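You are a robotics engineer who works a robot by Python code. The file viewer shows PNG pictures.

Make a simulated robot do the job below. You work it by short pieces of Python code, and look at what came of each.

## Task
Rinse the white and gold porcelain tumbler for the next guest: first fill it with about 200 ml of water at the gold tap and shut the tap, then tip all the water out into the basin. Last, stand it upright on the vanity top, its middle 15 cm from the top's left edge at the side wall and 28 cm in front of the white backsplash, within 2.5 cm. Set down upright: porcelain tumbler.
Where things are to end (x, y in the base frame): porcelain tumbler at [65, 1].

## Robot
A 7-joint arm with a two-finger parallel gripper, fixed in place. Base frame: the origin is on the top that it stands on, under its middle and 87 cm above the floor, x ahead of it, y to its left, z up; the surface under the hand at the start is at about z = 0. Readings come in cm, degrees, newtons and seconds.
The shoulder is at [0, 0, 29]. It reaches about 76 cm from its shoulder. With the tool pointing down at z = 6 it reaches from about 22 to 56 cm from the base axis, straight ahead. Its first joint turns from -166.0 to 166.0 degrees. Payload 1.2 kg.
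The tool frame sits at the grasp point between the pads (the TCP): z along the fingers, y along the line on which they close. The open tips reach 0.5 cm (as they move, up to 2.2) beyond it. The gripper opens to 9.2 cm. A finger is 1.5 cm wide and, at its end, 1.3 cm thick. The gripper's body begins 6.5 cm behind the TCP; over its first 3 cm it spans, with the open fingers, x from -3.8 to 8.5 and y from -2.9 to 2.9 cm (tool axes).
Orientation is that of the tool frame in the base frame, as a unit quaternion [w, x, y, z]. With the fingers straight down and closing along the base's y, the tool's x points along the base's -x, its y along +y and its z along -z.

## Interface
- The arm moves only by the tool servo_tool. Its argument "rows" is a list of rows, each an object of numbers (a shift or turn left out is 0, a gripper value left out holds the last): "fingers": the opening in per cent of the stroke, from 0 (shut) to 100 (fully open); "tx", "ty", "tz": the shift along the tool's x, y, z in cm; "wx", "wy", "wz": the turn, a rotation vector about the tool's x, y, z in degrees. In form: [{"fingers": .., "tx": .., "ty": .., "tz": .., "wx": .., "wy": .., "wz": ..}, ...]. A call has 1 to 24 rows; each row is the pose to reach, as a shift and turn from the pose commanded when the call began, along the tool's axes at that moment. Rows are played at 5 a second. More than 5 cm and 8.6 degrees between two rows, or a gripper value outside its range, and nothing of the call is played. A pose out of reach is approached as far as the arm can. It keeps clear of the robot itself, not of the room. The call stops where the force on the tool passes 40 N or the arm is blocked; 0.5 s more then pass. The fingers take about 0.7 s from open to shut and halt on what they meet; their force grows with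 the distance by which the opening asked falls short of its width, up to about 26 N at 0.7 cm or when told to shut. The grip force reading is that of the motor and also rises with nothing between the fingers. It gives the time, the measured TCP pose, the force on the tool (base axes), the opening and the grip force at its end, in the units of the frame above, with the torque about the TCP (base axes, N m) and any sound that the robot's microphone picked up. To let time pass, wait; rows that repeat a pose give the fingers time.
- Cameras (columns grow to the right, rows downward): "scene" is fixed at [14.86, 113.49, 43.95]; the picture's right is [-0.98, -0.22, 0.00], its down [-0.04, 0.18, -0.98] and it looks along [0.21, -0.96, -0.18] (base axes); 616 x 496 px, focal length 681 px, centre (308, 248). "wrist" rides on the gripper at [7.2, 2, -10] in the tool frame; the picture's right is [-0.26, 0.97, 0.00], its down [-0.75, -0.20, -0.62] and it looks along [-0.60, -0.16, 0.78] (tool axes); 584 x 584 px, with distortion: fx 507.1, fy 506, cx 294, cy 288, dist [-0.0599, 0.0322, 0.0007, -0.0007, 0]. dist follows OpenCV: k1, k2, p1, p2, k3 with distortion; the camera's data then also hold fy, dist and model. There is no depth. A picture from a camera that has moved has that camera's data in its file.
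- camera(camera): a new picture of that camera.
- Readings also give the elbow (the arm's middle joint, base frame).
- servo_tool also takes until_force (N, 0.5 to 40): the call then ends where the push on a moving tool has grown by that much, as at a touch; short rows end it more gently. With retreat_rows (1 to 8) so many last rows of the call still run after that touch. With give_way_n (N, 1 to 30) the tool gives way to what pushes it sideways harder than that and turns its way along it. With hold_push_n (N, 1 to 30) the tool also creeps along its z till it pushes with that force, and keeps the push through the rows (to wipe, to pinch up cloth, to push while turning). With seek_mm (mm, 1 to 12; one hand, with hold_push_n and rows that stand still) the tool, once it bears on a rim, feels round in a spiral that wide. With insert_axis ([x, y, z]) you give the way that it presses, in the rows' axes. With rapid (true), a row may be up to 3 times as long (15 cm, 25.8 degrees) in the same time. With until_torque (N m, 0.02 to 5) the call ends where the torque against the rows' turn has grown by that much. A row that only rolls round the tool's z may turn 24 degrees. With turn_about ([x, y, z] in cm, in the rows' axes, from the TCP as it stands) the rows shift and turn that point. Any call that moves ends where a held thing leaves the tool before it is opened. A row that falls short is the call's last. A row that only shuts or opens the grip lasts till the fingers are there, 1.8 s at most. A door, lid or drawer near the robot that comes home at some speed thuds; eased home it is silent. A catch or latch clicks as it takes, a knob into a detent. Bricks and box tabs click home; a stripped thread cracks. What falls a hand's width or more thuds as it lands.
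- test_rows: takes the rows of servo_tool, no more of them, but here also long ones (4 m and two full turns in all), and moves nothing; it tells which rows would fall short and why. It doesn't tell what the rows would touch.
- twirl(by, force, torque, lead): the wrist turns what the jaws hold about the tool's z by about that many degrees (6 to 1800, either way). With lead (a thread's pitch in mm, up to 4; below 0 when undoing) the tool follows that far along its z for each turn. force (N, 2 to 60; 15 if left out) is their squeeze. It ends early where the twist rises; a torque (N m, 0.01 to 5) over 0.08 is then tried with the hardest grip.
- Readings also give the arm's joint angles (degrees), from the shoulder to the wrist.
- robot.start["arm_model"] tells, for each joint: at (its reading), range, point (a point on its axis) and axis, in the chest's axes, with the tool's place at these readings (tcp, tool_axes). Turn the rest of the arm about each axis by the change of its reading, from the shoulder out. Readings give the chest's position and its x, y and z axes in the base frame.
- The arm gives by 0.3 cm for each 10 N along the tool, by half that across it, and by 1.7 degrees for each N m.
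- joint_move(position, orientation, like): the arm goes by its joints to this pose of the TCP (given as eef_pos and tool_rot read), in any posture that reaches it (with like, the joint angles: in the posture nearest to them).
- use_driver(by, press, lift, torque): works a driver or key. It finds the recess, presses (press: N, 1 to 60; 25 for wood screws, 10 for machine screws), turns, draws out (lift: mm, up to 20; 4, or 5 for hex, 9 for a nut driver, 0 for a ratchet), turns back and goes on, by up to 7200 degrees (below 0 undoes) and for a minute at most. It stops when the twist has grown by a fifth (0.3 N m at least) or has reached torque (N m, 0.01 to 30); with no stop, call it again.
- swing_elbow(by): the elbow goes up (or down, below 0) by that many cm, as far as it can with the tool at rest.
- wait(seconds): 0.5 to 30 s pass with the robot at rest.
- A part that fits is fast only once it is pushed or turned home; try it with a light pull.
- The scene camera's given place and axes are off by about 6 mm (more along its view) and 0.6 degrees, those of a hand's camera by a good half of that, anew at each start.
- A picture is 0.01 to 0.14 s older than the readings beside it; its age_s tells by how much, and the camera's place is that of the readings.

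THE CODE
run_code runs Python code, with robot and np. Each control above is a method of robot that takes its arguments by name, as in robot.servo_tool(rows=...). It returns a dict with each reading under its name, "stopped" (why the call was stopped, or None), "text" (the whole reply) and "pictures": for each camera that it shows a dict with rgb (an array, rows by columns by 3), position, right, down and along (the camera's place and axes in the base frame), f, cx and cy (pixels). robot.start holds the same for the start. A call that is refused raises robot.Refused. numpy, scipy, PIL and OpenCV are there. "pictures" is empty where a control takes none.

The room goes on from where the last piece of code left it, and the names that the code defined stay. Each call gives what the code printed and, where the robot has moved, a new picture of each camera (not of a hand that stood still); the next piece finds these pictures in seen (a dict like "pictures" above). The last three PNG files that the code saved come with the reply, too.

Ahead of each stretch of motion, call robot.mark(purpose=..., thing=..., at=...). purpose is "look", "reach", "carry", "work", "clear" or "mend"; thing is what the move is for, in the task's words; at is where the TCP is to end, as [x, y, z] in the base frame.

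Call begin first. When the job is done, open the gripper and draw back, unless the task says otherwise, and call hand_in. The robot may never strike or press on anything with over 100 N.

Request:
begin()

```text
The code runs in /workdir/runs/start0.
time_s: 0.0
eef_pos: [34.68, -1.25, 35.73]
tool_rot: [0.0, -0.001, 1.0, 0.0]
ft_force: [-0.5, 0.1, 0.5]
torque: [0.01, -0.01, 0.0]
width: 9.23
grip_force: 0.1
joint angles: [0.0, 9.1, -2.7, 90.9, -2.4, 79.9, -0.3]
elbow: [7.72, 0.23, 57.09]
chest position: [-0.14, 0.04, 29.06]
chest axes: [[1.0, 0.0, 0.0], [0.0, 1.0, 0.0], [0.0, 0.0, 1.0]]
at 0 s; pictures: scene, wrist
```

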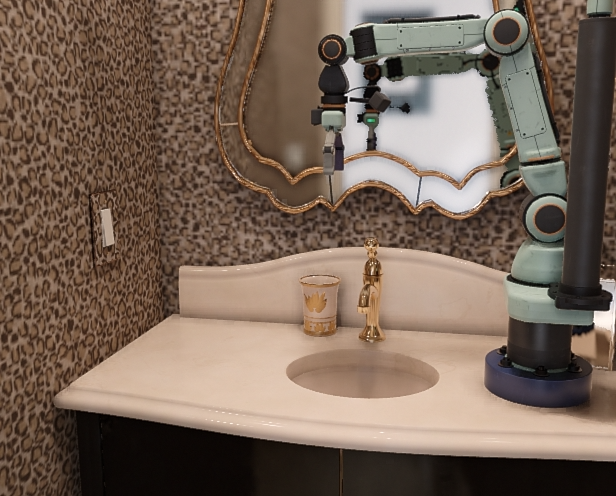

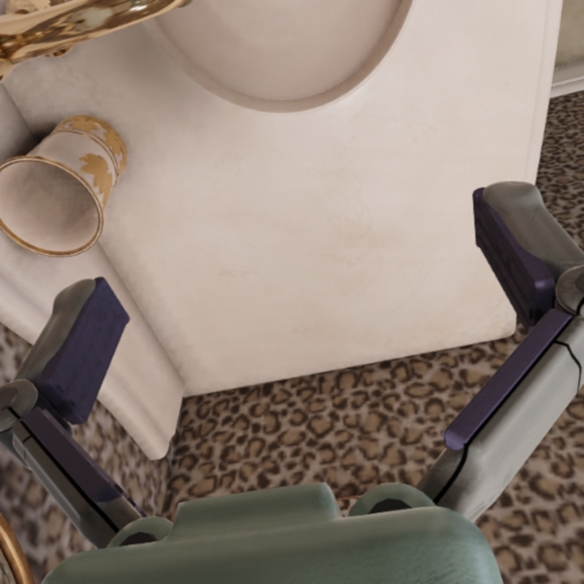

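```python
import cv2, json
from PIL import Image
s=robot.start
print({k:v for k,v in s.items() if k not in('pictures',)})
for k,p in s['pictures'].items():
    print(k,{a:b for a,b in p.items() if a!='rgb'})
im=s['pictures']['scene']['rgb']
Image.fromarray(im[215:415,265:465]).resize((1200,1200),Image.BICUBIC).save('sc.png')
Image.fromarray(s['pictures']['wrist']['rgb']).resize((1168,1168),Image.BICUBIC).save('wr.png')
```

```text
{'stopped': None, 'text': 'time_s: 0.0\neef_pos: [34.68, -1.25, 35.73]\ntool_rot: [0.0, -0.001, 1.0, 0.0]\nft_force: [-0.5, 0.1, 0.5]\ntorque: [0.01, -0.01, 0.0]\nwidth: 9.23\ngrip_force: 0.1\njoint angles: [0.0, 9.1, -2.7, 90.9, -2.4, 79.9, -0.3]\nelbow: [7.72, 0.23, 57.09]\nchest position: [-0.14, 0.04, 29.06]\nchest axes: [[1.0, 0.0, 0.0], [0.0, 1.0, 0.0], [0.0, 0.0, 1.0]]', 'time_s': 0.0, 'eef_pos': [34.68, -1.25, 35.73], 'tool_rot': [0.0, -0.001, 1.0, 0.0], 'ft_force': [-0.5, 0.1, 0.5], 'torque': [0.01, -0.01, 0.0], 'width': 9.23, 'grip_force': 0.1, 'joint angles': [0.0, 9.1, -2.7, 90.9, -2.4, 79.9, -0.3], 'elbow': [7.72, 0.23, 57.09], 'chest position': [-0.14, 0.04, 29.06], 'chest axes': [[1.0, 0.0, 0.0], [0.0, 1.0, 0.0], [0.0, 0.0, 1.0]], 'arm_model': {'at': [0.03, 9.15, -2.66, 90.93, -2.41, 79.93, -0.28], 'range': [[-164.0, 164.0], [-84.0, 118.0], [-147.0, 147.0], [2.0, 147.0], [-84.0, 84.0], [-115.0, 115.0], [-172.0, 172.0]], 'point': [[0.0, 0.0, -10.0], [0.0, 0.0, 0.0], [1.38, 0.0, 8.59], [7.57, -0.14, 28.16], [29.34, -1.16, 27.34], [34.65, -1.19, 26.39], [34.65, -1.19, 19.39]], 'axis': [[0.0, 0.0, -1.0], [0.0006, 1.0, 0.0], [0.159, -0.0001, 0.9873], [0.0464, 0.9989, -0.0074], [-0.1749, 0.0009, -0.9846], [0.005, 1.0, 0.0], [-0.0001, 0.0, -1.0]], 'slides': [False, False, False, False, False, False, False], 'tcp': [34.65, -1.19, 6.79],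 'tool_axes': [[-1.0, 0.0001, 0.0001], [0.0001, 1.0, 0.0], [-0.0001, 0.0, -1.0]]}}
scene {'position': array([ 14.86, 113.49,  43.95]), 'right': array([-0.9764, -0.216 ,  0.    ]), 'down': array([-0.0392,  0.1773, -0.9834]), 'along': array([ 0.2124, -0.9602, -0.1816]), 'f': 681.4, 'cx': 308.0, 'cy': 248.0, 'age_s': 0.054}
wrist {'position': array([27.41,  0.85, 45.79]), 'right': array([2.625e-01, 9.650e-01, 1.000e-04]), 'down': array([ 0.7527, -0.2047,  0.6257]), 'along': array([ 0.6038, -0.1642, -0.7801]), 'f': 507.1, 'cx': 294.0, 'cy': 288.0, 'fy': 506.0, 'dist': array([-0.0599,  0.0322,  0.0007, -0.0007,  0.    ]), 'model': 'radial', 'age_s': 0.042}
at 0 s; pictures: sc.png, wr.png
```

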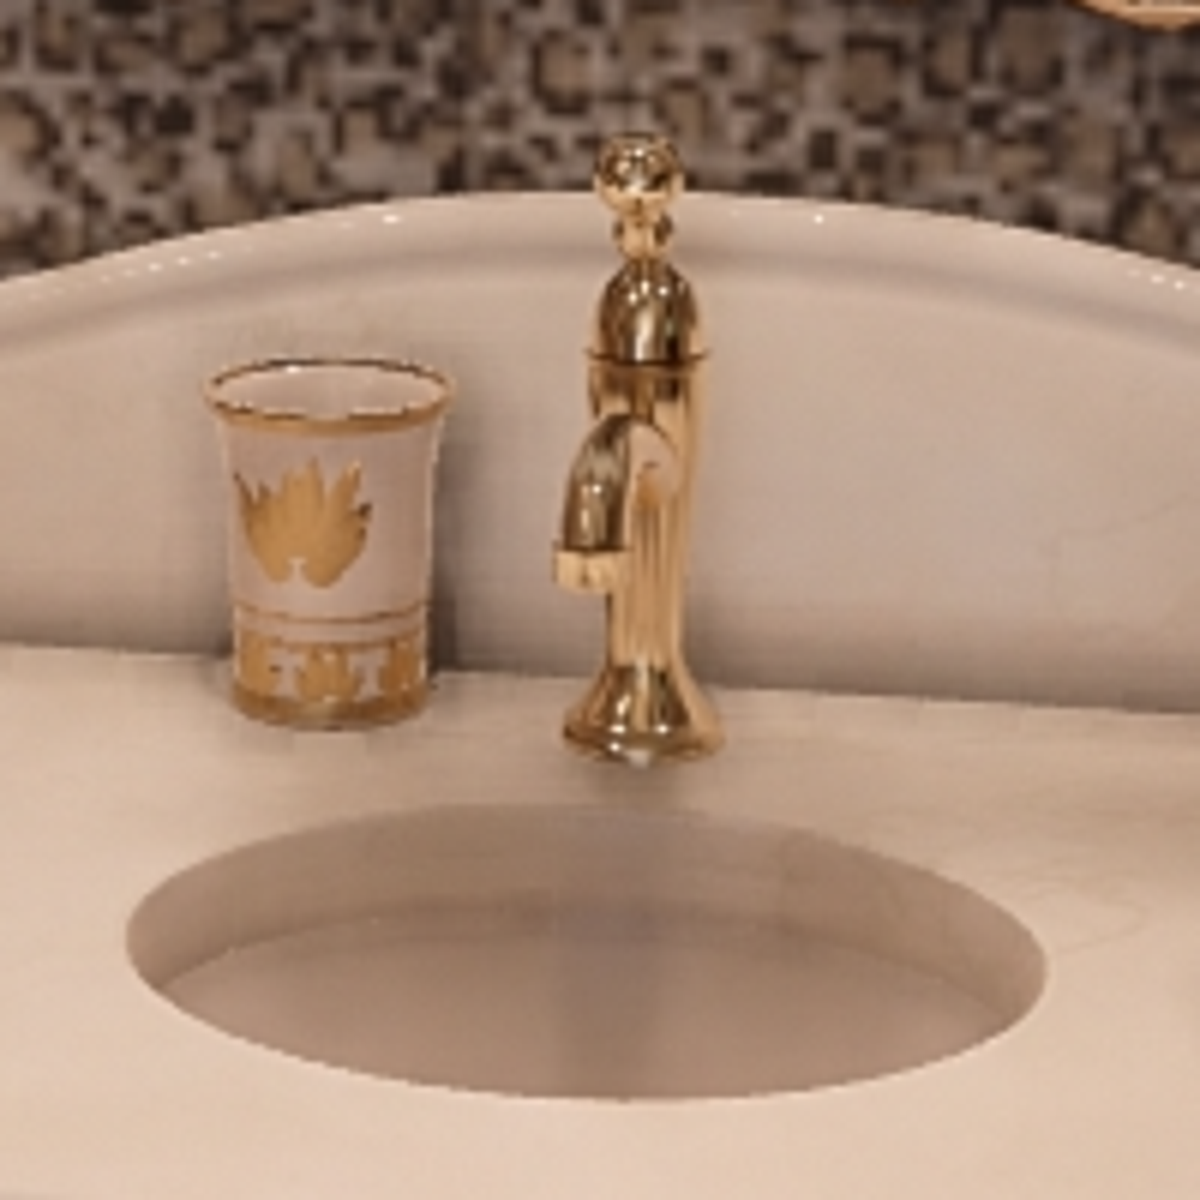

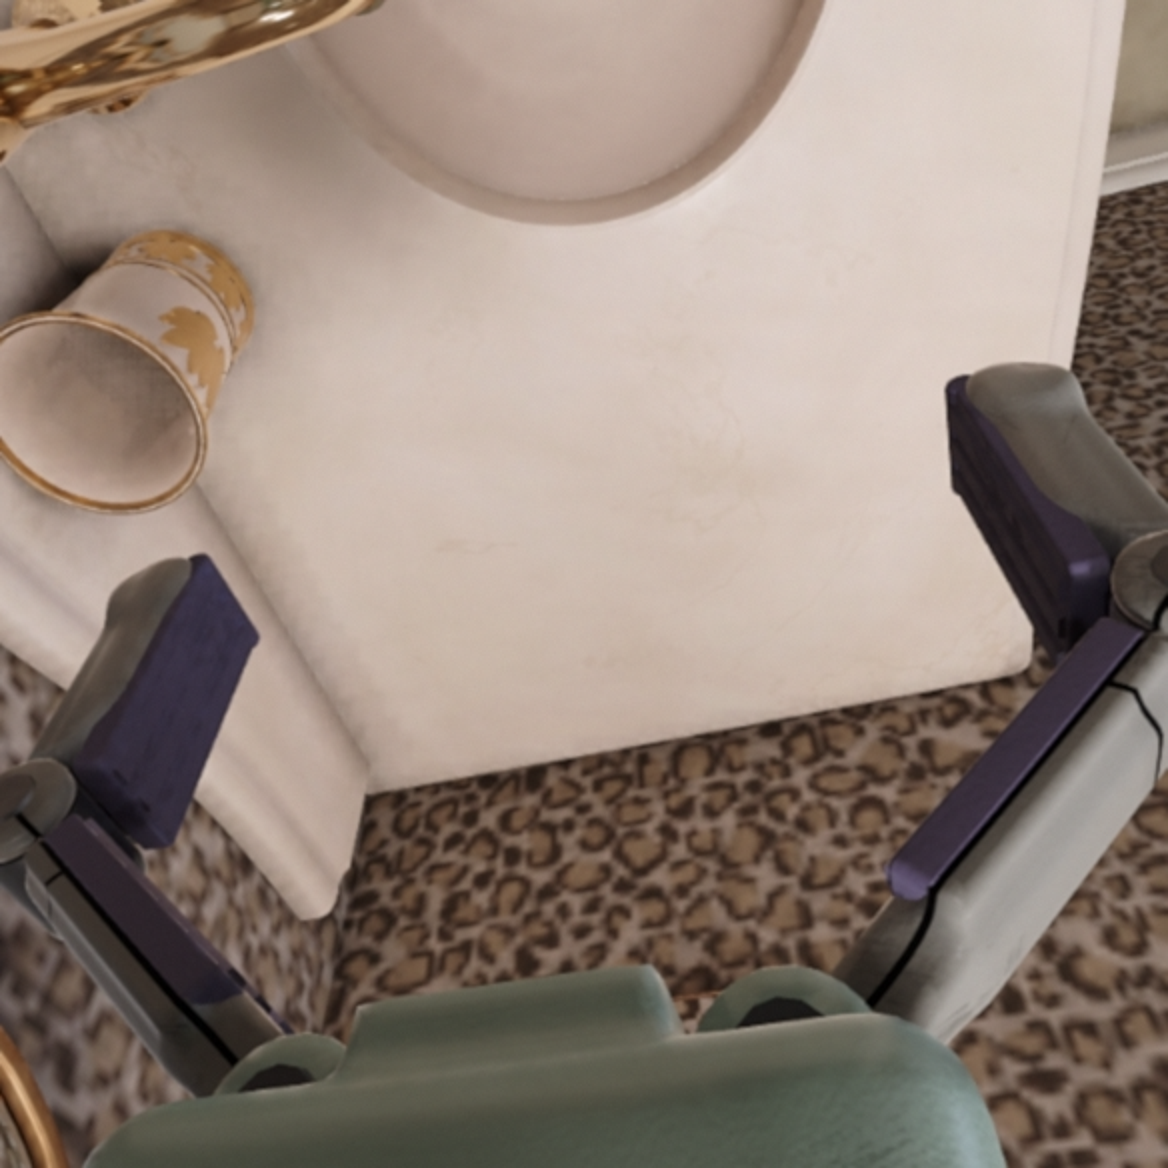

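```python
from scipy.spatial.transform import Rotation as Rot
from scipy.optimize import least_squares
def ray(p,u,v):
    if 'dist' in p:
        K=np.array([[p['f'],0,p['cx']],[0,p['fy'],p['cy']],[0,0,1]])
        x,y=cv2.undistortPoints(np.array([[[u,v]]],float),K,np.array(p['dist'])).ravel()
    else: x,y=(u-p['cx'])/p['f'],(v-p['cy'])/p['f']
    d=p['along']+x*p['right']+y*p['down']
    return np.array(p['position']),d/np.linalg.norm(d)
def onz(p,u,v,z=0,ax=2):
    o,d=ray(p,u,v); return o+d*(z-o[ax])/d[ax]
def proj(p,P):
    P=np.atleast_2d(P)-p['position']
    X=np.stack([P@p['right'],P@p['down'],P@p['along']],1)
    if 'dist' in p:
        K=np.array([[p['f'],0,p['cx']],[0,p['fy'],p['cy']],[0,0,1]])
        return cv2.projectPoints(X,np.zeros(3),np.zeros(3),K,np.array(p['dist']))[0].reshape(-1,2)
    return X[:,:2]/X[:,2:]*p['f']+[p['cx'],p['cy']]
def tri(*obs):
    A=np.zeros((3,3));b=np.zeros(3);R=[]
    for p,u,v in obs:
        o,d=ray(p,u,v);M=np.eye(3)-np.outer(d,d);A+=M;b+=M@o;R.append((o,M))
    X=np.linalg.solve(A,b);return X,[np.linalg.norm(M@(X-o)) for o,M in R]
np.set_printoptions(precision=2,suppress=True)
S0=s['pictures']['scene'];W0=s['pictures']['wrist']
sc=lambda x,y:(265+(x+.5)/6-.5,215+(y+.5)/6-.5)
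wr=lambda x,y:((x+.5)/2-.5,(y+.5)/2-.5)
for n,q in dict(bl=(127,940),br=(1047,970),bb=(590,803),bf=(610,1101),tbf=(330,730),tbl=(232,700),tbr=(428,700),tap=(643,738)).items():
    print(n,onz(S0,*sc(*q)))
for n,q in dict(b1=(280,48),b2=(400,165),b3=(560,225),b4=(700,180),b5=(825,10),c=(370,795),c2=(1030,665),bs=(200,490),bs2=(10,175),f=(1120,20)).items():
    print('w',n,onz(W0,*wr(*q)))
print('rim',tri((S0,*sc(331,390)),(W0,*wr(95,410))))
print('corner',tri((S0,179,314),(W0,*wr(370,795))), onz(S0,179,314),onz(S0,56,396))
print('spout',tri((S0,*sc(590,570)),(W0,*wr(365,-10))))
for n,q in dict(ball=(640,172),ball2=(642,228),cap=(648,355),sp=(590,588),spt=(630,415)).items():
    print(n,[onz(S0,*sc(*q),y,1) for y in(-20,-15,-10,-5)])
```

```text
bl [43.86  0.88  0.  ]
br [16.92 -2.58  0.  ]
bb [ 32.08 -14.58   0.  ]
bf [28.14  9.78  0.  ]
tbf [ 41.99 -20.35   0.  ]
tbl [ 46.09 -22.99   0.  ]
tbr [ 39.27 -24.5    0.  ]
tap [ 31.24 -21.81   0.  ]
w b1 [ 32.42 -13.71   0.  ]
w b2 [ 38.22 -10.68   0.  ]
w b3 [42.67 -4.64  0.  ]
w b4 [42.34  1.92  0.  ]
w b5 [36.93  8.19  0.  ]
w c [ 77.88 -28.81   0.  ]
w c2 [77.06 16.18  0.  ]
w bs [ 51.43 -27.65   0.  ]
w bs2 [ 33.84 -27.64   0.  ]
w f [40.33 19.88  0.  ]
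rim (array([ 41.77, -22.78,  11.37]), [np.float64(0.7385756310248445), np.float64(0.7385756310248439)])
corner (array([ 76.89, -28.35,   0.58]), [np.float64(0.2324220512004714), np.float64(0.2324220512004578)]) [ 77.32 -29.72   0.  ] [77.69 19.87  0.  ]
spout (array([30.86, -7.2 ,  9.99]), [np.float64(0.33892822701740644), np.float64(0.3389282270174036)])
ball [array([ 31.46, -20.  ,  20.18]), array([ 30.84, -15.  ,  21.07]), array([ 30.22, -10.  ,  21.96]), array([29.59, -5.  , 22.85])]
ball2 [array([ 31.36, -20.  ,  18.29]), array([ 30.74, -15.  ,  19.25]), array([ 30.12, -10.  ,  20.21]), array([29.51, -5.  , 21.17])]
cap [array([ 31.08, -20.  ,  13.97]), array([ 30.48, -15.  ,  15.09]), array([ 29.87, -10.  ,  16.21]), array([29.26, -5.  , 17.34])]
sp [array([ 32.92, -20.  ,   5.77]), array([ 32.24, -15.  ,   7.2 ]), array([ 31.57, -10.  ,   8.63]), array([30.89, -5.  , 10.06])]
spt [array([ 31.66, -20.  ,  11.87]), array([ 31.03, -15.  ,  13.07]), array([ 30.4 , -10.  ,  14.27]), array([29.77, -5.  , 15.48])]
at 0 s; pictures: none, as the robot has not moved
```

```python
def avgpic(cam,n=8):
    ps=[robot.camera(camera=cam)['pictures'][cam] for _ in range(n)]
    p=dict(ps[0]);p['rgb']=np.mean([q['rgb'].astype(float) for q in ps],0);return p
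def crop(p,box,k,name,stretch=False):
    x0,y0,x1,y1=box;a=np.array(p['rgb'][y0:y1,x0:x1],float)
    if stretch:
        lo,hi=np.percentile(a,stretch[0],axis=(0,1)),np.percentile(a,stretch[1],axis=(0,1));a=(a-lo)/(hi-lo)*255
    a=cv2.resize(a,None,fx=k,fy=k,interpolation=cv2.INTER_CUBIC)
    a=np.clip(a,0,255).astype(np.uint8)
    if name: Image.fromarray(a).save(name)
    return a
S0=avgpic('scene');W0=avgpic('wrist')
crop(S0,(280,10,440,190),6,'a.png')
crop(W0,(130,0,430,130),4,'b.png',(8,99))
crop(S0,(0,0,616,496),2,'c.png')
print(robot.camera(camera='scene')['text'])
```

```text
taken
at 0 s; pictures: a.png, b.png, c.png
```

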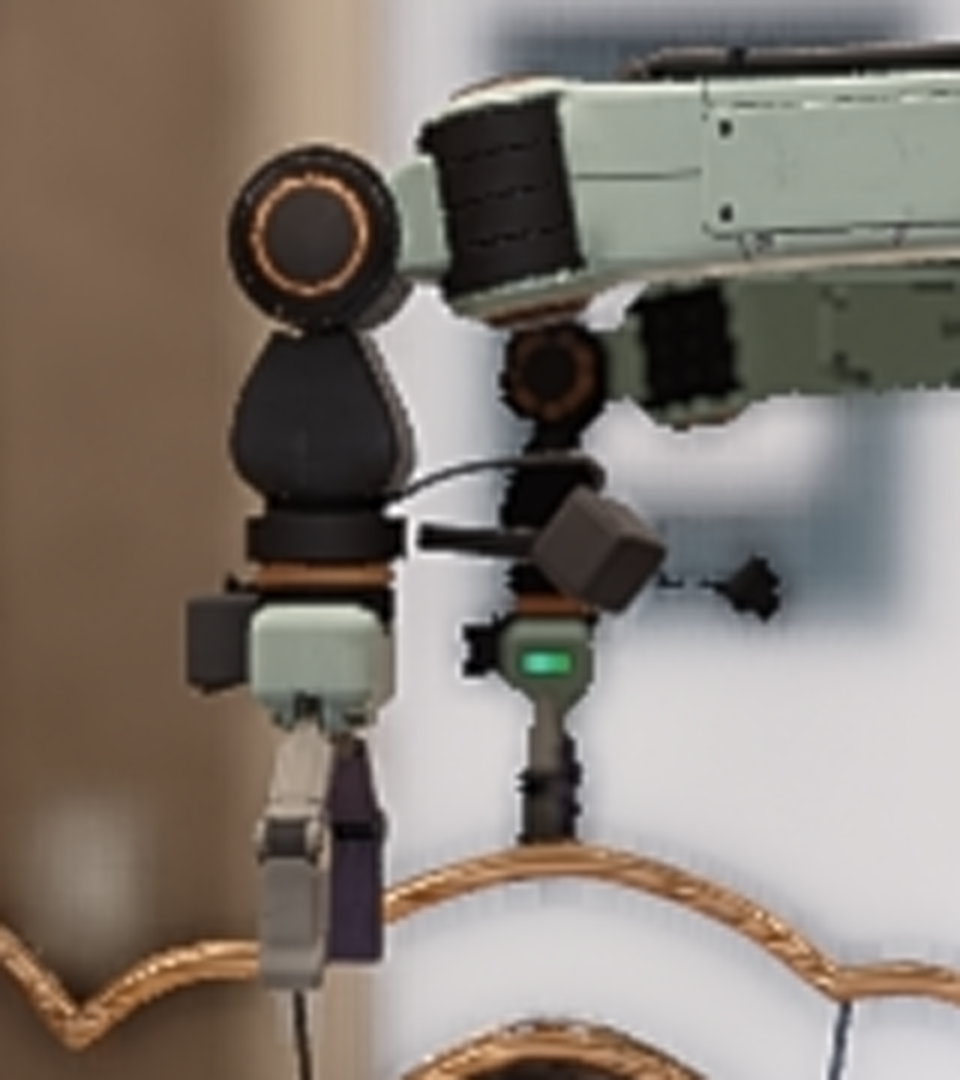

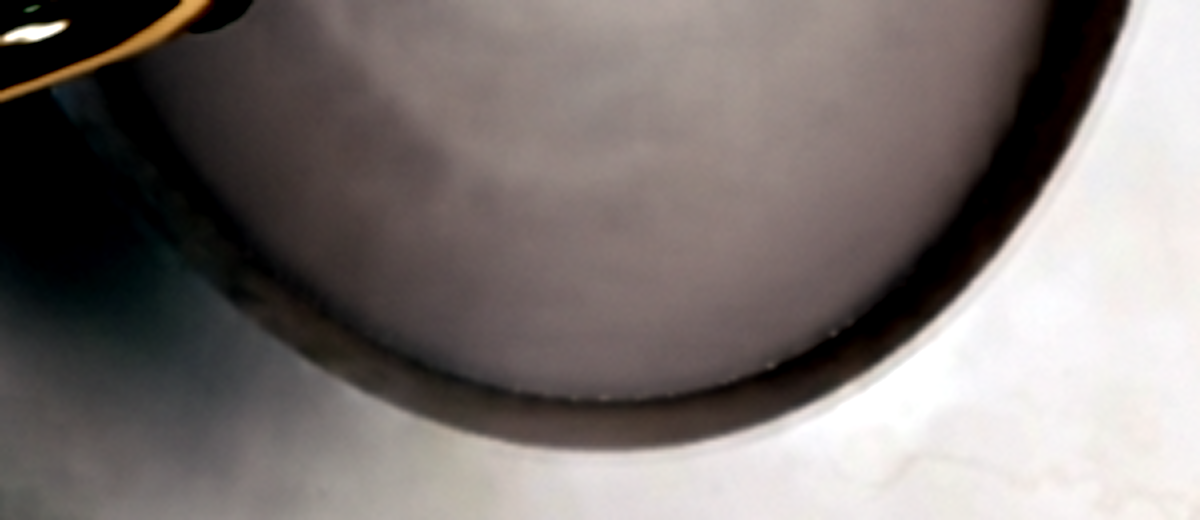

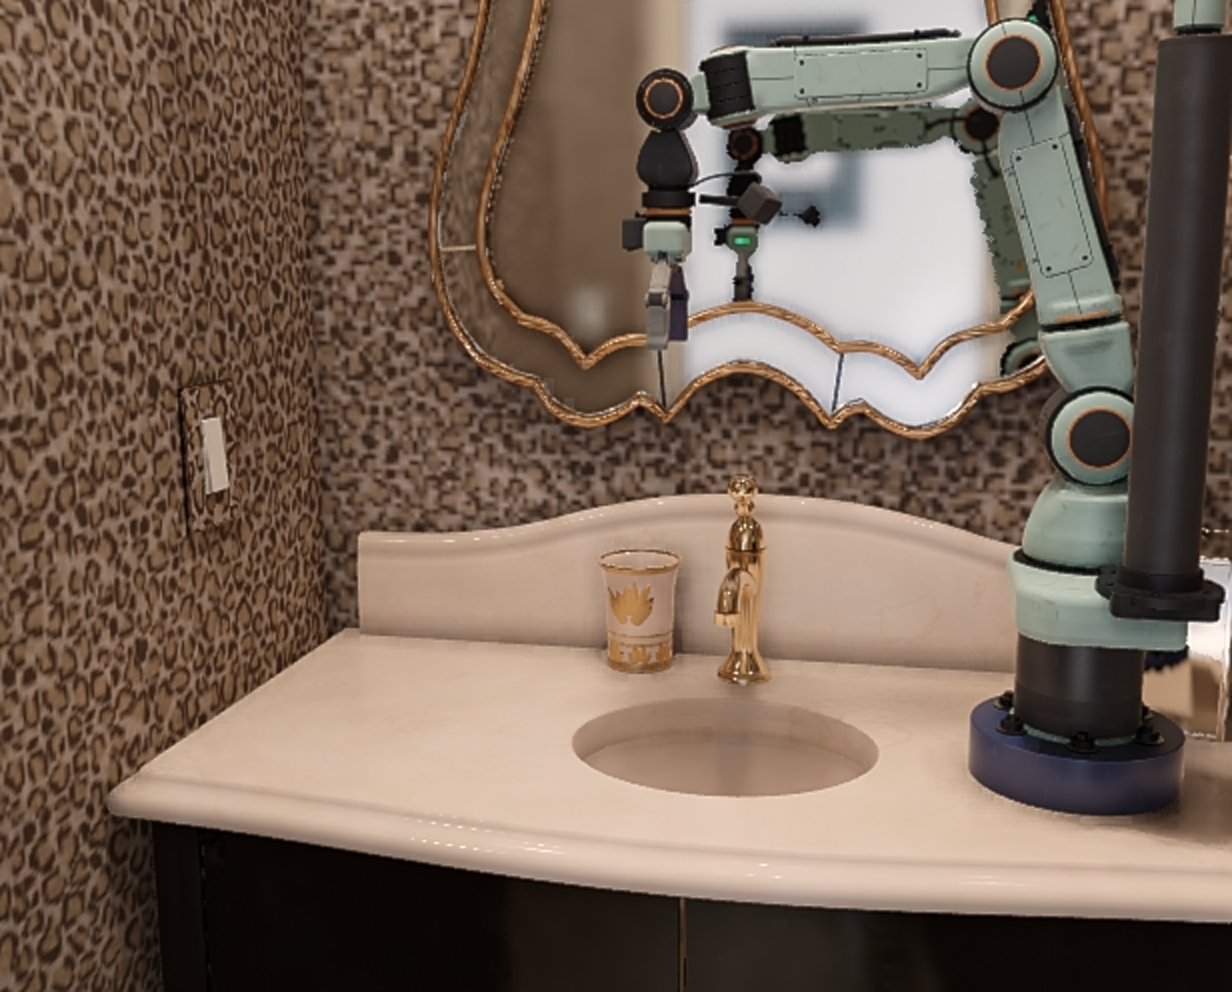

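```python
AM=s['arm_model'];CH=np.array([0,0,29.0])
Q0=np.array(AM['at']);RNG=np.array(AM['range']);PT=np.array(AM['point']);AX=np.array(AM['axis']);AX/=np.linalg.norm(AX,axis=1)[:,None]
def rotm(a,t):
    K=np.array([[0,-a[2],a[1]],[a[2],0,-a[0]],[-a[1],a[0],0]]);return np.eye(3)+np.sin(t)*K+(1-np.cos(t))*K@K
def fk(q):
    R=np.eye(3);t=np.zeros(3);pts=[]
    for i in range(7):
        pts.append(R@PT[i]+t+CH)
        Ri=rotm(AX[i],np.radians(q[i]-Q0[i]));t=t+R@(PT[i]-Ri@PT[i]);R=R@Ri
    return R@np.array(AM['tcp'])+t+CH,R@np.array(AM['tool_axes']).T,np.array(pts)
def ori(yaw,tilt,roll=0):
    # tool points toward heading yaw, tilt from straight down; roll 0 = camera on the under side
    return (Rot.from_euler('z',yaw,degrees=True)*Rot.from_euler('y',180-tilt,degrees=True)*Rot.from_euler('z',roll,degrees=True)).as_matrix()
def ik(p,R,q0,w=0.002,qref=None):
    qref=q0 if qref is None else qref
    def f(q):
        a,b,_=fk(q);return np.r_[a-p,Rot.from_matrix(b@R.T).as_rotvec()*30,w*(q-qref)]
    r=least_squares(f,np.clip(q0,RNG[:,0]+1e-3,RNG[:,1]-1e-3),bounds=(RNG[:,0],RNG[:,1]),max_nfev=60)
    return r.x,np.linalg.norm(r.fun[:6])
np.set_printoptions(precision=1,suppress=True,linewidth=160)
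for nm,p in dict(grasp=(42,-23,7.5),basin=(30.5,-6.5,-6)).items():
  for yaw in(-90,-70,-50,-30,0,-120):
    for tilt in(20,35,50):
        q,e=ik(np.array(p),ori(yaw,tilt),Q0);print(nm,yaw,tilt,q,round(e,2),fk(q)[2][3])
for tilt in(20,30,35,50):
    q,e=ik(np.array((65,1,8)),ori(0,tilt),Q0);print(tilt,q,e)
```

```text
grasp -90 20 [16.5 53.5 -3.8 85.1 19.1 33.4 59.7] 0.0 [24.  -7.3 43.8]
grasp -90 35 [ 5.7 56.3 -9.6 88.4 29.4 25.4 64.1] 0.0 [25.6 -3.1 42.6]
grasp -90 50 [ -3.7  62.9 -14.9  88.3  39.8  21.1  69.5] 0.0 [27.1  1.  39.6]
grasp -70 20 [17.2 50.4 -6.  92.  11.5 24.1 43.5] 0.0 [23.1 -7.5 45.2]
grasp -70 35 [  7.8  51.3 -10.1  99.8  21.3   8.5  50.1] 0.0 [24.2 -3.9 44.8]
grasp -70 50 [ -1.3  56.7 -13.6 103.7  33.2  -2.9  60.7] 0.0 [25.9 -0.1 42.5]
grasp -50 20 [19.5 48.4 -7.4 96.4  3.3 17.4 24.9] 0.0 [22.2 -8.3 46. ]
grasp -50 35 [ 13.1  47.8 -10.  107.3  10.4  -4.9  30.2] 0.0 [22.8 -5.8 46.3]
grasp -50 50 [  6.4  52.2 -11.8 113.9  22.3 -24.9  41.9] 0.0 [24.5 -3.4 44.4]
grasp -30 20 [23.1 47.7 -8.3 97.9 -5.5 14.5  4.7] 0.0 [21.4 -9.6 46.3]
grasp -30 35 [ 21.2  46.4  -9.7 110.   -4.7 -11.1   4.8] 0.0 [21.3 -8.8 46.9]
grasp -30 50 [ 19.9  49.6 -10.  117.9  -2.8 -37.    6.4] 0.0 [22.4 -8.7 45.5]
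grasp 0 20 [ 29.2  49.2  -8.8  94.7 -18.6  18.4 -25.2] 0.0 [ 20.6 -12.1  45.7]
grasp 0 35 [ 34.4  48.8  -7.8 104.5 -26.6  -2.4 -32.2] 0.0 [ 19.4 -13.8  45.9]
grasp 0 50 [ 41.6  53.   -5.4 110.1 -38.6 -20.1 -44.5] 0.0 [ 18.5 -16.8  44.1]
grasp -120 20 [17.7 60.2  0.5 70.7 31.4 49.2 78.5] 0.0 [25.4 -8.1 40.8]
grasp -120 35 [  6.2  67.6 -10.5  63.7  41.6  53.6  75.7] 0.0 [27.7 -3.6 37.3]
grasp -120 50 [ -3.4  79.4 -25.5  53.8  47.5  62.7  73.1] 0.0 [29.   0.4 31.7]
basin -90 20 [ -3.   63.9   1.1 115.9  20.9   1.4  93.2] 0.0 [27.3  1.5 39.1]
basin -90 35 [-15.   69.8  -0.7 111.4  33.3   7.4 102.9] 0.0 [27.3  7.3 36.2]
basin -90 50 [-25.3  78.3  -3.2 103.3  43.8  17.4 107.6] 0.0 [26.3 12.2 31.9]
basin -70 20 [ -4.   63.5  -0.9 121.1  18.6  -9.9  76. ] 0.0 [27.2  1.9 39.3]
basin -70 35 [-17.7  69.9  -2.7 120.1  33.  -10.3  92.7] 0.0 [27.   8.5 36.1]
basin -70 50 [-30.   79.   -4.8 114.9  44.6  -2.9 105.6] 0.0 [25.3 14.3 31.6]
basin -50 20 [ -2.4  63.4  -2.4 125.4  14.3 -20.8  55.2] 0.0 [27.3  1.  39.3]
basin -50 35 [-16.8  71.1  -4.1 127.3  32.4 -29.7  79.5] 0.0 [27.3  8.  35.6]
basin -50 50 [-32.6  82.7  -6.7 124.4  48.6 -25.4 104.7] 0.0 [24.8 15.4 29.7]
basin -30 20 [  2.2  63.3  -3.5 128.2   6.6 -29.2  29. ] 0.0 [27.2 -1.2 39.4]
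basin -30 35 [ -9.1  71.9  -4.  132.2  27.  -49.2  55.5] 0.0 [28.2  4.3 35.2]
basin -30 50 [-32.3  90.3  -9.6 130.6  59.4 -49.3 108.4] 0.01 [24.8 15.1 25.9]
basin 0 20 [ 12.5  63.3  -4.9 128.6 -10.6 -31.  -17.8] 0.0 [26.6 -6.1 39.4]
basin 0 35 [ 20.4  71.4  -4.6 133.  -28.3 -54.6 -39.4] 0.0 [ 26.6 -10.1  35.4]
basin 0 50 [  48.8   92.2    5.8  131.3  -72.4  -57.6 -110.1] 0.01 [ 19.2 -21.5  24.9]
basin -120 20 [  2.4  65.2   5.6 107.8  23.2  16.5 115.6] 0.0 [27.6 -0.9 38.5]
basin -120 35 [ -6.8  71.8   4.   97.6  35.4  29.5 116.1] 0.0 [28.3  3.6 35.2]
basin -120 50 [-15.7  81.6  -0.1  83.9  47.7  43.8 110.6] 0.0 [28.   7.9 30.3]
20 [-1.  86.8 -0.4 12.3 -0.  59.2  1.1] 1.7486688765619742
30 [-1.3 78.  -1.1 33.6 -0.5 38.5  1.8] 0.003284400895166987
35 [-1.5 73.4 -1.3 45.3 -0.4 26.3  1.8] 0.0014796622599251637
50 [-1.9 68.8 -1.3 63.9  0.3 -2.7  1.8] 0.0011448977647250766
at 0 s; pictures: none, as the robot has not moved
```

```python
def quat2R(q): return Rot.from_quat([q[1],q[2],q[3],q[0]]).as_matrix()
R_s=quat2R(s['tool_rot']);p_s=np.array(s['eef_pos'])
CAMT=dict(position=R_s.T@(W0['position']-p_s),right=R_s.T@W0['right'],down=R_s.T@W0['down'],along=R_s.T@W0['along'])
def camat(p,R):
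    c={k:W0[k] for k in('f','fy','cx','cy','dist')}
    for k in('right','down','along'):c[k]=R@CAMT[k]
    c['position']=np.array(p)+R@CAMT['position'];return c
pts=np.array([[30,-2,-14],[24,-6,-14],[30.7,-7.3,9.5],[30.5,-12,21.5],[31,-22,18],[42,-23,11]])
for p,y,t in [((36,2,35),-45,0),((37,4,34),-60,0),((39,4,32),-90,0),((40,4,30),-90,5),((41,0,28),-90,25),((42,-6,22),-90,45),((42,-11,17),-90,45)]:
    print(p,y,t,proj(camat(p,ori(y,t)),pts).round().tolist())
```

```text
(36, 2, 35) -45 0 [[223.0, -10.0], [154.0, -4.0], [163.0, 119.0], [89.0, 263.0], [74.0, 332.0], [215.0, 330.0]]
(37, 4, 34) -60 0 [[214.0, 29.0], [153.0, 53.0], [172.0, 175.0], [124.0, 330.0], [136.0, 389.0], [271.0, 358.0]]
(39, 4, 32) -90 0 [[226.0, 75.0], [189.0, 125.0], [226.0, 232.0], [229.0, 396.0], [282.0, 438.0], [406.0, 357.0]]
(40, 4, 30) -90 5 [[202.0, 45.0], [164.0, 98.0], [203.0, 222.0], [208.0, 399.0], [266.0, 429.0], [391.0, 344.0]]
(41, 0, 28) -90 25 [[84.0, -194.0], [48.0, -103.0], [115.0, 89.0], [147.0, 307.0], [219.0, 315.0], [350.0, 212.0]]
(42, -6, 22) -90 45 [[-961.0, -1884.0], [-484.0, -727.0], [-80.0, 0.0], [44.0, 338.0], [154.0, 278.0], [310.0, 130.0]]
(42, -11, 17) -90 45 [[-5408.0, -8285.0], [-1315.0, -1520.0], [-262.0, 48.0], [-44.0, 502.0], [123.0, 365.0], [314.0, 184.0]]
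at 0 s; pictures: none, as the robot has not moved
```

```python
from scipy.spatial.transform import Slerp, RotationSpline
from scipy.interpolate import CubicSpline, PchipInterpolator
last=s
def pose(r=None):
    r=r or last;return np.array(r['eef_pos']),quat2R(r['tool_rot'])
def path(wps,v=15,w=32,start=None,minrows=3):
    p0,R0=start or pose()
    P=np.array([p0]+[np.array(a[0],float) for a in wps]);Rs=Rot.from_matrix([R0]+[a[1] for a in wps])
    dt=[max(np.linalg.norm(P[i+1]-P[i])/v,np.degrees((Rs[i].inv()*Rs[i+1]).magnitude())/w,1e-3) for i in range(len(wps))]
    T=np.r_[0,np.cumsum(dt)]
    fp=PchipInterpolator(T,P);fr=Slerp(T,Rs)
    n=max(int(np.ceil(T[-1]/0.2))+2,minrows)
    sp=np.array([min(1,(i+1)/3,(n-i)/3) for i in range(n)]);u=np.minimum(np.cumsum(sp)/sp.sum()*T[-1],T[-1])
    return [(fp(t),fr(t).as_matrix()) for t in u]
def torows(ps,fingers=None,start=None):
    p0,R0=start or pose();rows=[]
    for i,(p,R) in enumerate(ps):
        t=R0.T@(p-p0);w=Rot.from_matrix(R0.T@R).as_rotvec(degrees=True)
        r=dict(zip(('tx','ty','tz','wx','wy','wz'),[round(float(x),3) for x in np.r_[t,w]]))
        if fingers is not None: r['fingers']=float(fingers[i] if hasattr(fingers,'__len__') else fingers)
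        rows.append(r)
    return rows
def play(ps,fingers=None,quiet=False,**kw):
    global last
    last=robot.servo_tool(rows=torows(ps,fingers),**kw)
    if not quiet: print(last['text'].split('chest position')[0],'stopped:',last['stopped'], last['text'].split('chest axes')[-1][56:])
    return last
robot.mark(purpose='reach',thing='porcelain tumbler',at=[42,-23,7.7])
play(path([((36.5,2.5,34.5),ori(-50,0))]))
W1=avgpic('wrist',4);S1=avgpic('scene',4);r1=last
play(path([((40,3,29),ori(-88,6))]))
W2=avgpic('wrist',4);S2=avgpic('scene',4);r2=last
crop(W1,(0,0,584,584),2,'a.png');crop(W2,(0,0,584,584),2,'b.png');
```

```text
time_s: 2.6
eef_pos: [36.45, 2.5, 34.58]
tool_rot: [-0.001, 0.425, 0.905, -0.001]
ft_force: [-0.4, 0.3, -1.0]
torque: [-0.03, 0.0, -0.02]
width: 9.23
grip_force: 0.0
joint angles: [3.1, 13.6, 11.3, 88.0, 13.7, 78.6, 44.8]
elbow: [9.75, -0.07, 56.56]
joints allow a turn about the tool's z of: [170.0, -280.0]
 stopped: None 
time_s: 4.7
eef_pos: [39.97, 3.17, 28.97]
tool_rot: [0.036, 0.693, 0.719, -0.036]
ft_force: [0.1, 0.1, 0.0]
torque: [0.04, -0.03, 0.01]
width: 9.23
grip_force: 0.1
joint angles: [-2.5, 23.9, 12.4, 85.5, 32.2, 69.5, 71.4]
elbow: [14.36, 1.2, 54.52]
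joints allow a turn about the tool's z of: [130.0, -310.0]
 stopped: None
at 5 s; pictures: scene, wrist, a.png, b.png
```

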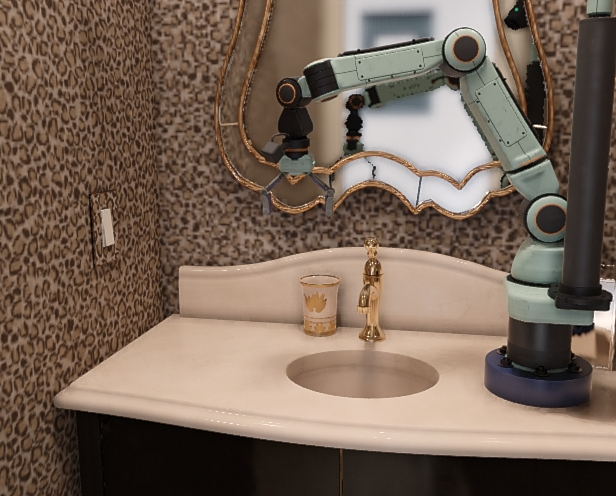

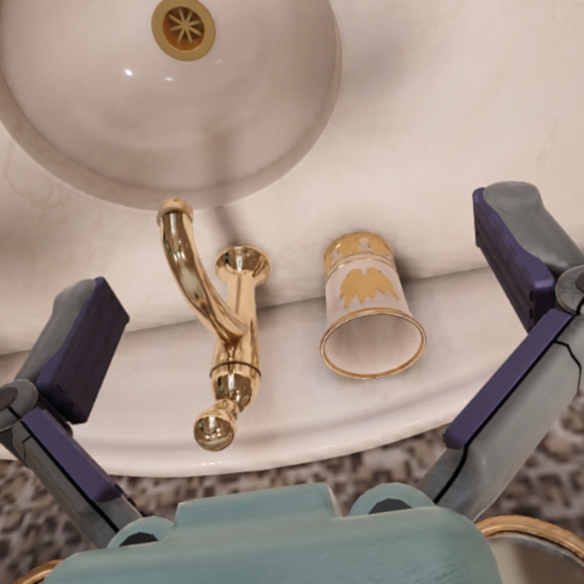

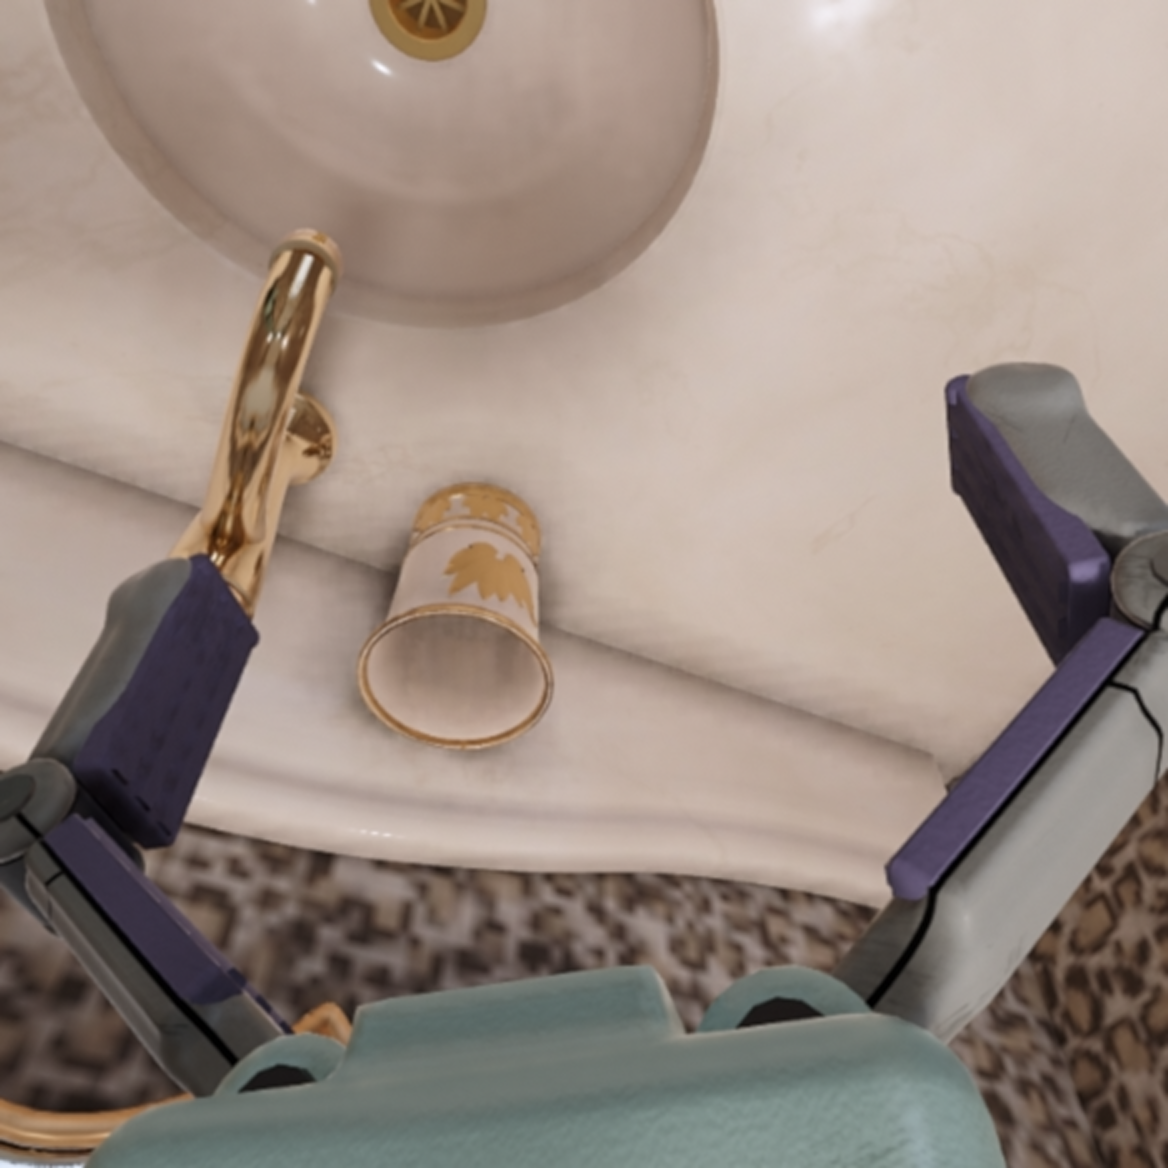

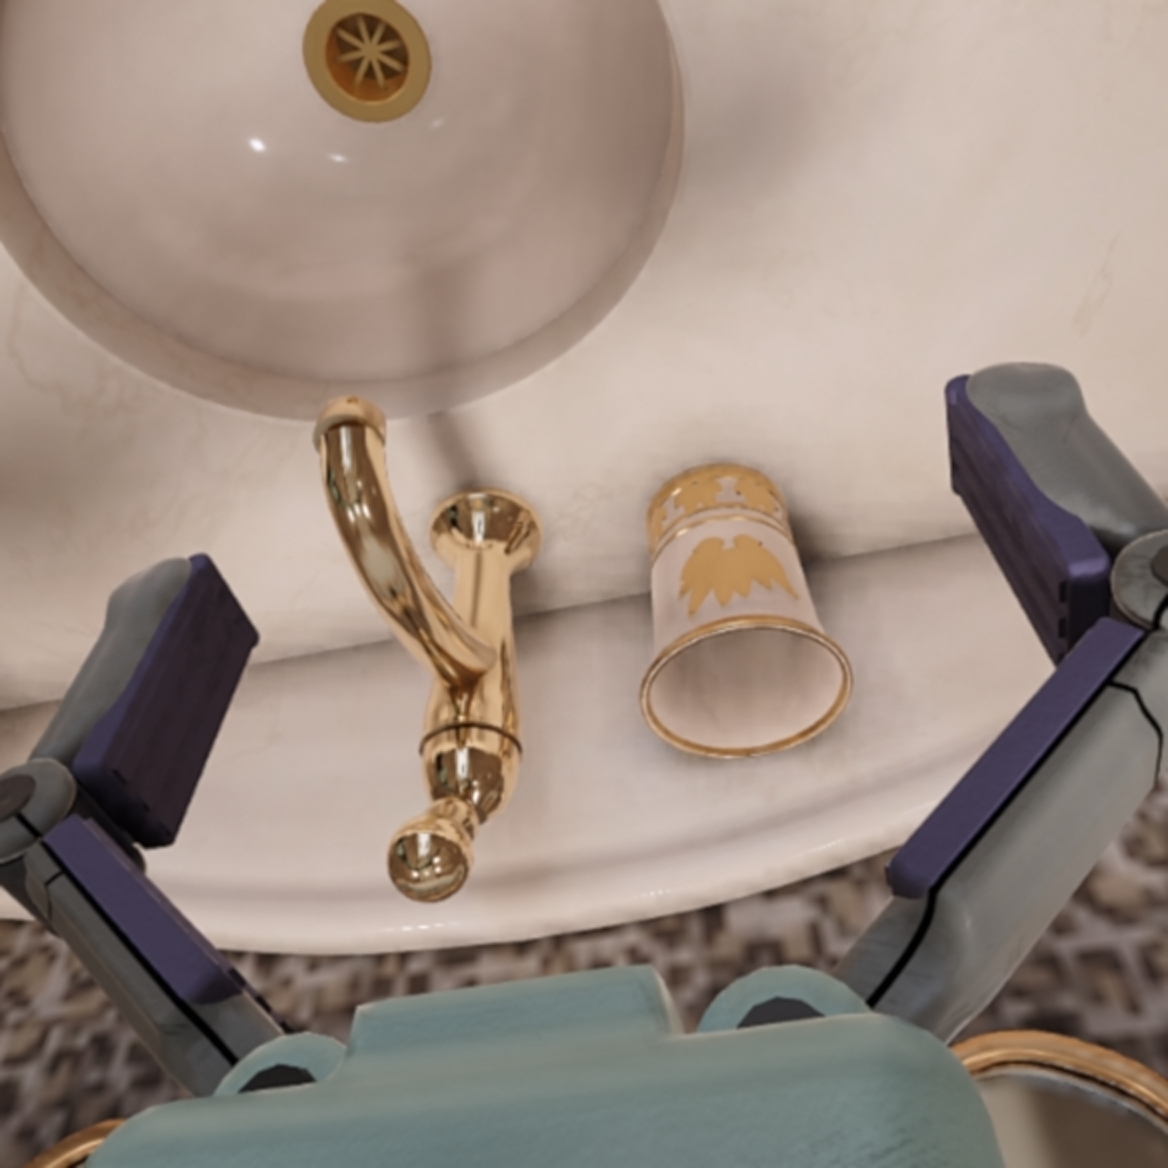

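```python
np.set_printoptions(precision=2,suppress=True,linewidth=160)
print('drain',tri((W1,*wr(431,-1)),(W2,*wr(369,50))))
def circfit(obs,x0,fixz=None,ell=False):
    th=np.linspace(0,2*np.pi,1500)
    def f(x):
        z=x[2] if fixz is None else fixz
        C=np.c_[x[0]+x[3]*np.cos(th),x[1]+(x[4] if ell else x[3])*np.sin(th),np.full_like(th,z)];out=[]
        for p,uv in obs:
            c=proj(p,C)
            for q in uv:
                d=c-np.array(q);i=np.argmin((d**2).sum(1));t=c[min(i+1,1499)]-c[max(i-1,0)];t/=np.linalg.norm(t)
                out.append(d[i,0]*t[1]-d[i,1]*t[0])
        return np.array(out)
    r=least_squares(f,x0,diff_step=1e-4);return r.x,np.sqrt(np.mean(r.fun**2))
w=lambda L:[wr(*a) for a in L]
rimobs=[(W0,w([(50,310),(130,333),(208,440),(120,513),(30,487),(185,492)])),(W1,w([(359,675),(445,604),(554,682),(462,750)])),(W2,w([(640,698),(750,615),(853,678),(740,758)]))]
print('rim',circfit(rimobs,[42,-23,11,4.2]))
print('rim+scene',circfit(rimobs+[(S0,[sc(205,388),sc(457,394),sc(330,358)])],[42,-23,11,4.2]))
print('drain',circfit([(W1,w([(370,5),(432,61),(487,8),(390,45),(472,45)])),(W2,w([(303,50),(375,122),(431,62),(325,100),(325,0),(398,0)]))],[30,-2,-12,3]))
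print('basin',circfit([(W0,w([(280,48),(400,165),(560,225),(700,180),(825,10)])),(W1,w([(45,0),(130,170),(250,270),(450,326),(650,245),(719,60)])),(W2,w([(0,295),(150,390),(300,420),(550,358),(684,130),(660,0)]))],[30,-2,0,13,12],ell=True))
print('base',circfit([(W0,w([(160,230),(230,262),(254,310)])),(W1,w([(475,483),(430,497),(525,502)])),(W2,w([(720,464),(665,487),(770,478)]))],[42,-23,0,3.4],fixz=0.1))
print('tapbase',circfit([(W1,w([(337,440),(305,394),(305,483)])),(W2,w([(430,530),(485,488),(544,535)]))],[31,-22,0,2.8],fixz=0.2))
print('aerator',tri((W1,*wr(306,262)),(W2,*wr(350,425))),tri((W1,*wr(306,262)),(W2,*wr(350,425)),(S0,*sc(590,570))))
print('ball',tri((W2,*wr(429,861)),(S0,*sc(640,172))))
print('collar',tri((W2,*wr(471,752)),(S0,*sc(648,355))))
print('bs',onz(W1,*wr(0,442)),onz(W1,*wr(930,755)),onz(W2,*wr(0,712)),onz(W2,*wr(970,535)))
crop(W1,(0,0,380,200),3,'a.png',(12,99));crop(W2,(0,0,380,230),3,'b.png',(12,99));crop(W2,(150,300,310,470),6,'c.png');
```

```text
drain (array([ 29.55,  -1.38, -12.58]), [np.float64(0.09093884954239286), np.float64(0.09093884954239488)])
rim (array([ 41.38, -23.31,  10.98,   4.59]), np.float64(1.7469270978604796))
rim+scene (array([ 41.38, -23.22,  11.08,   4.59]), np.float64(2.1833436180982706))
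drain (array([ 29.5 ,  -1.4 , -11.87,   2.93]), np.float64(0.3757985416807564))
basin (array([29.2 , -1.49,  0.5 , 13.8 , 11.64]), np.float64(3.9365406324554453))
base (array([ 41.31, -23.02,   0.71,   3.51]), np.float64(1.3707388174165267))
tapbase (array([ 29.94, -20.88,   2.19,   2.88]), np.float64(0.3233098860201768))
aerator (array([29.74, -6.91,  9.69]), [np.float64(0.021503665980899672), np.float64(0.021503665980898763)]) (array([30.34, -6.31, 10.51]), [np.float64(0.5385334935413525), np.float64(0.23275666477122336), np.float64(0.7653775842566171)])
ball (array([ 30.72, -15.8 ,  21.2 ]), [np.float64(0.3380779177783387), np.float64(0.3380779177783311)])
collar (array([ 30.68, -19.36,  14.41]), [np.float64(0.42909596278300793), np.float64(0.4290959627830107)])
bs [ 16.63 -27.32   0.  ] [ 74.74 -27.28   0.  ] [ -2.85 -27.62   0.  ] [ 53.95 -27.42   0.  ]
at 5 s; pictures: a.png, b.png, c.png
```

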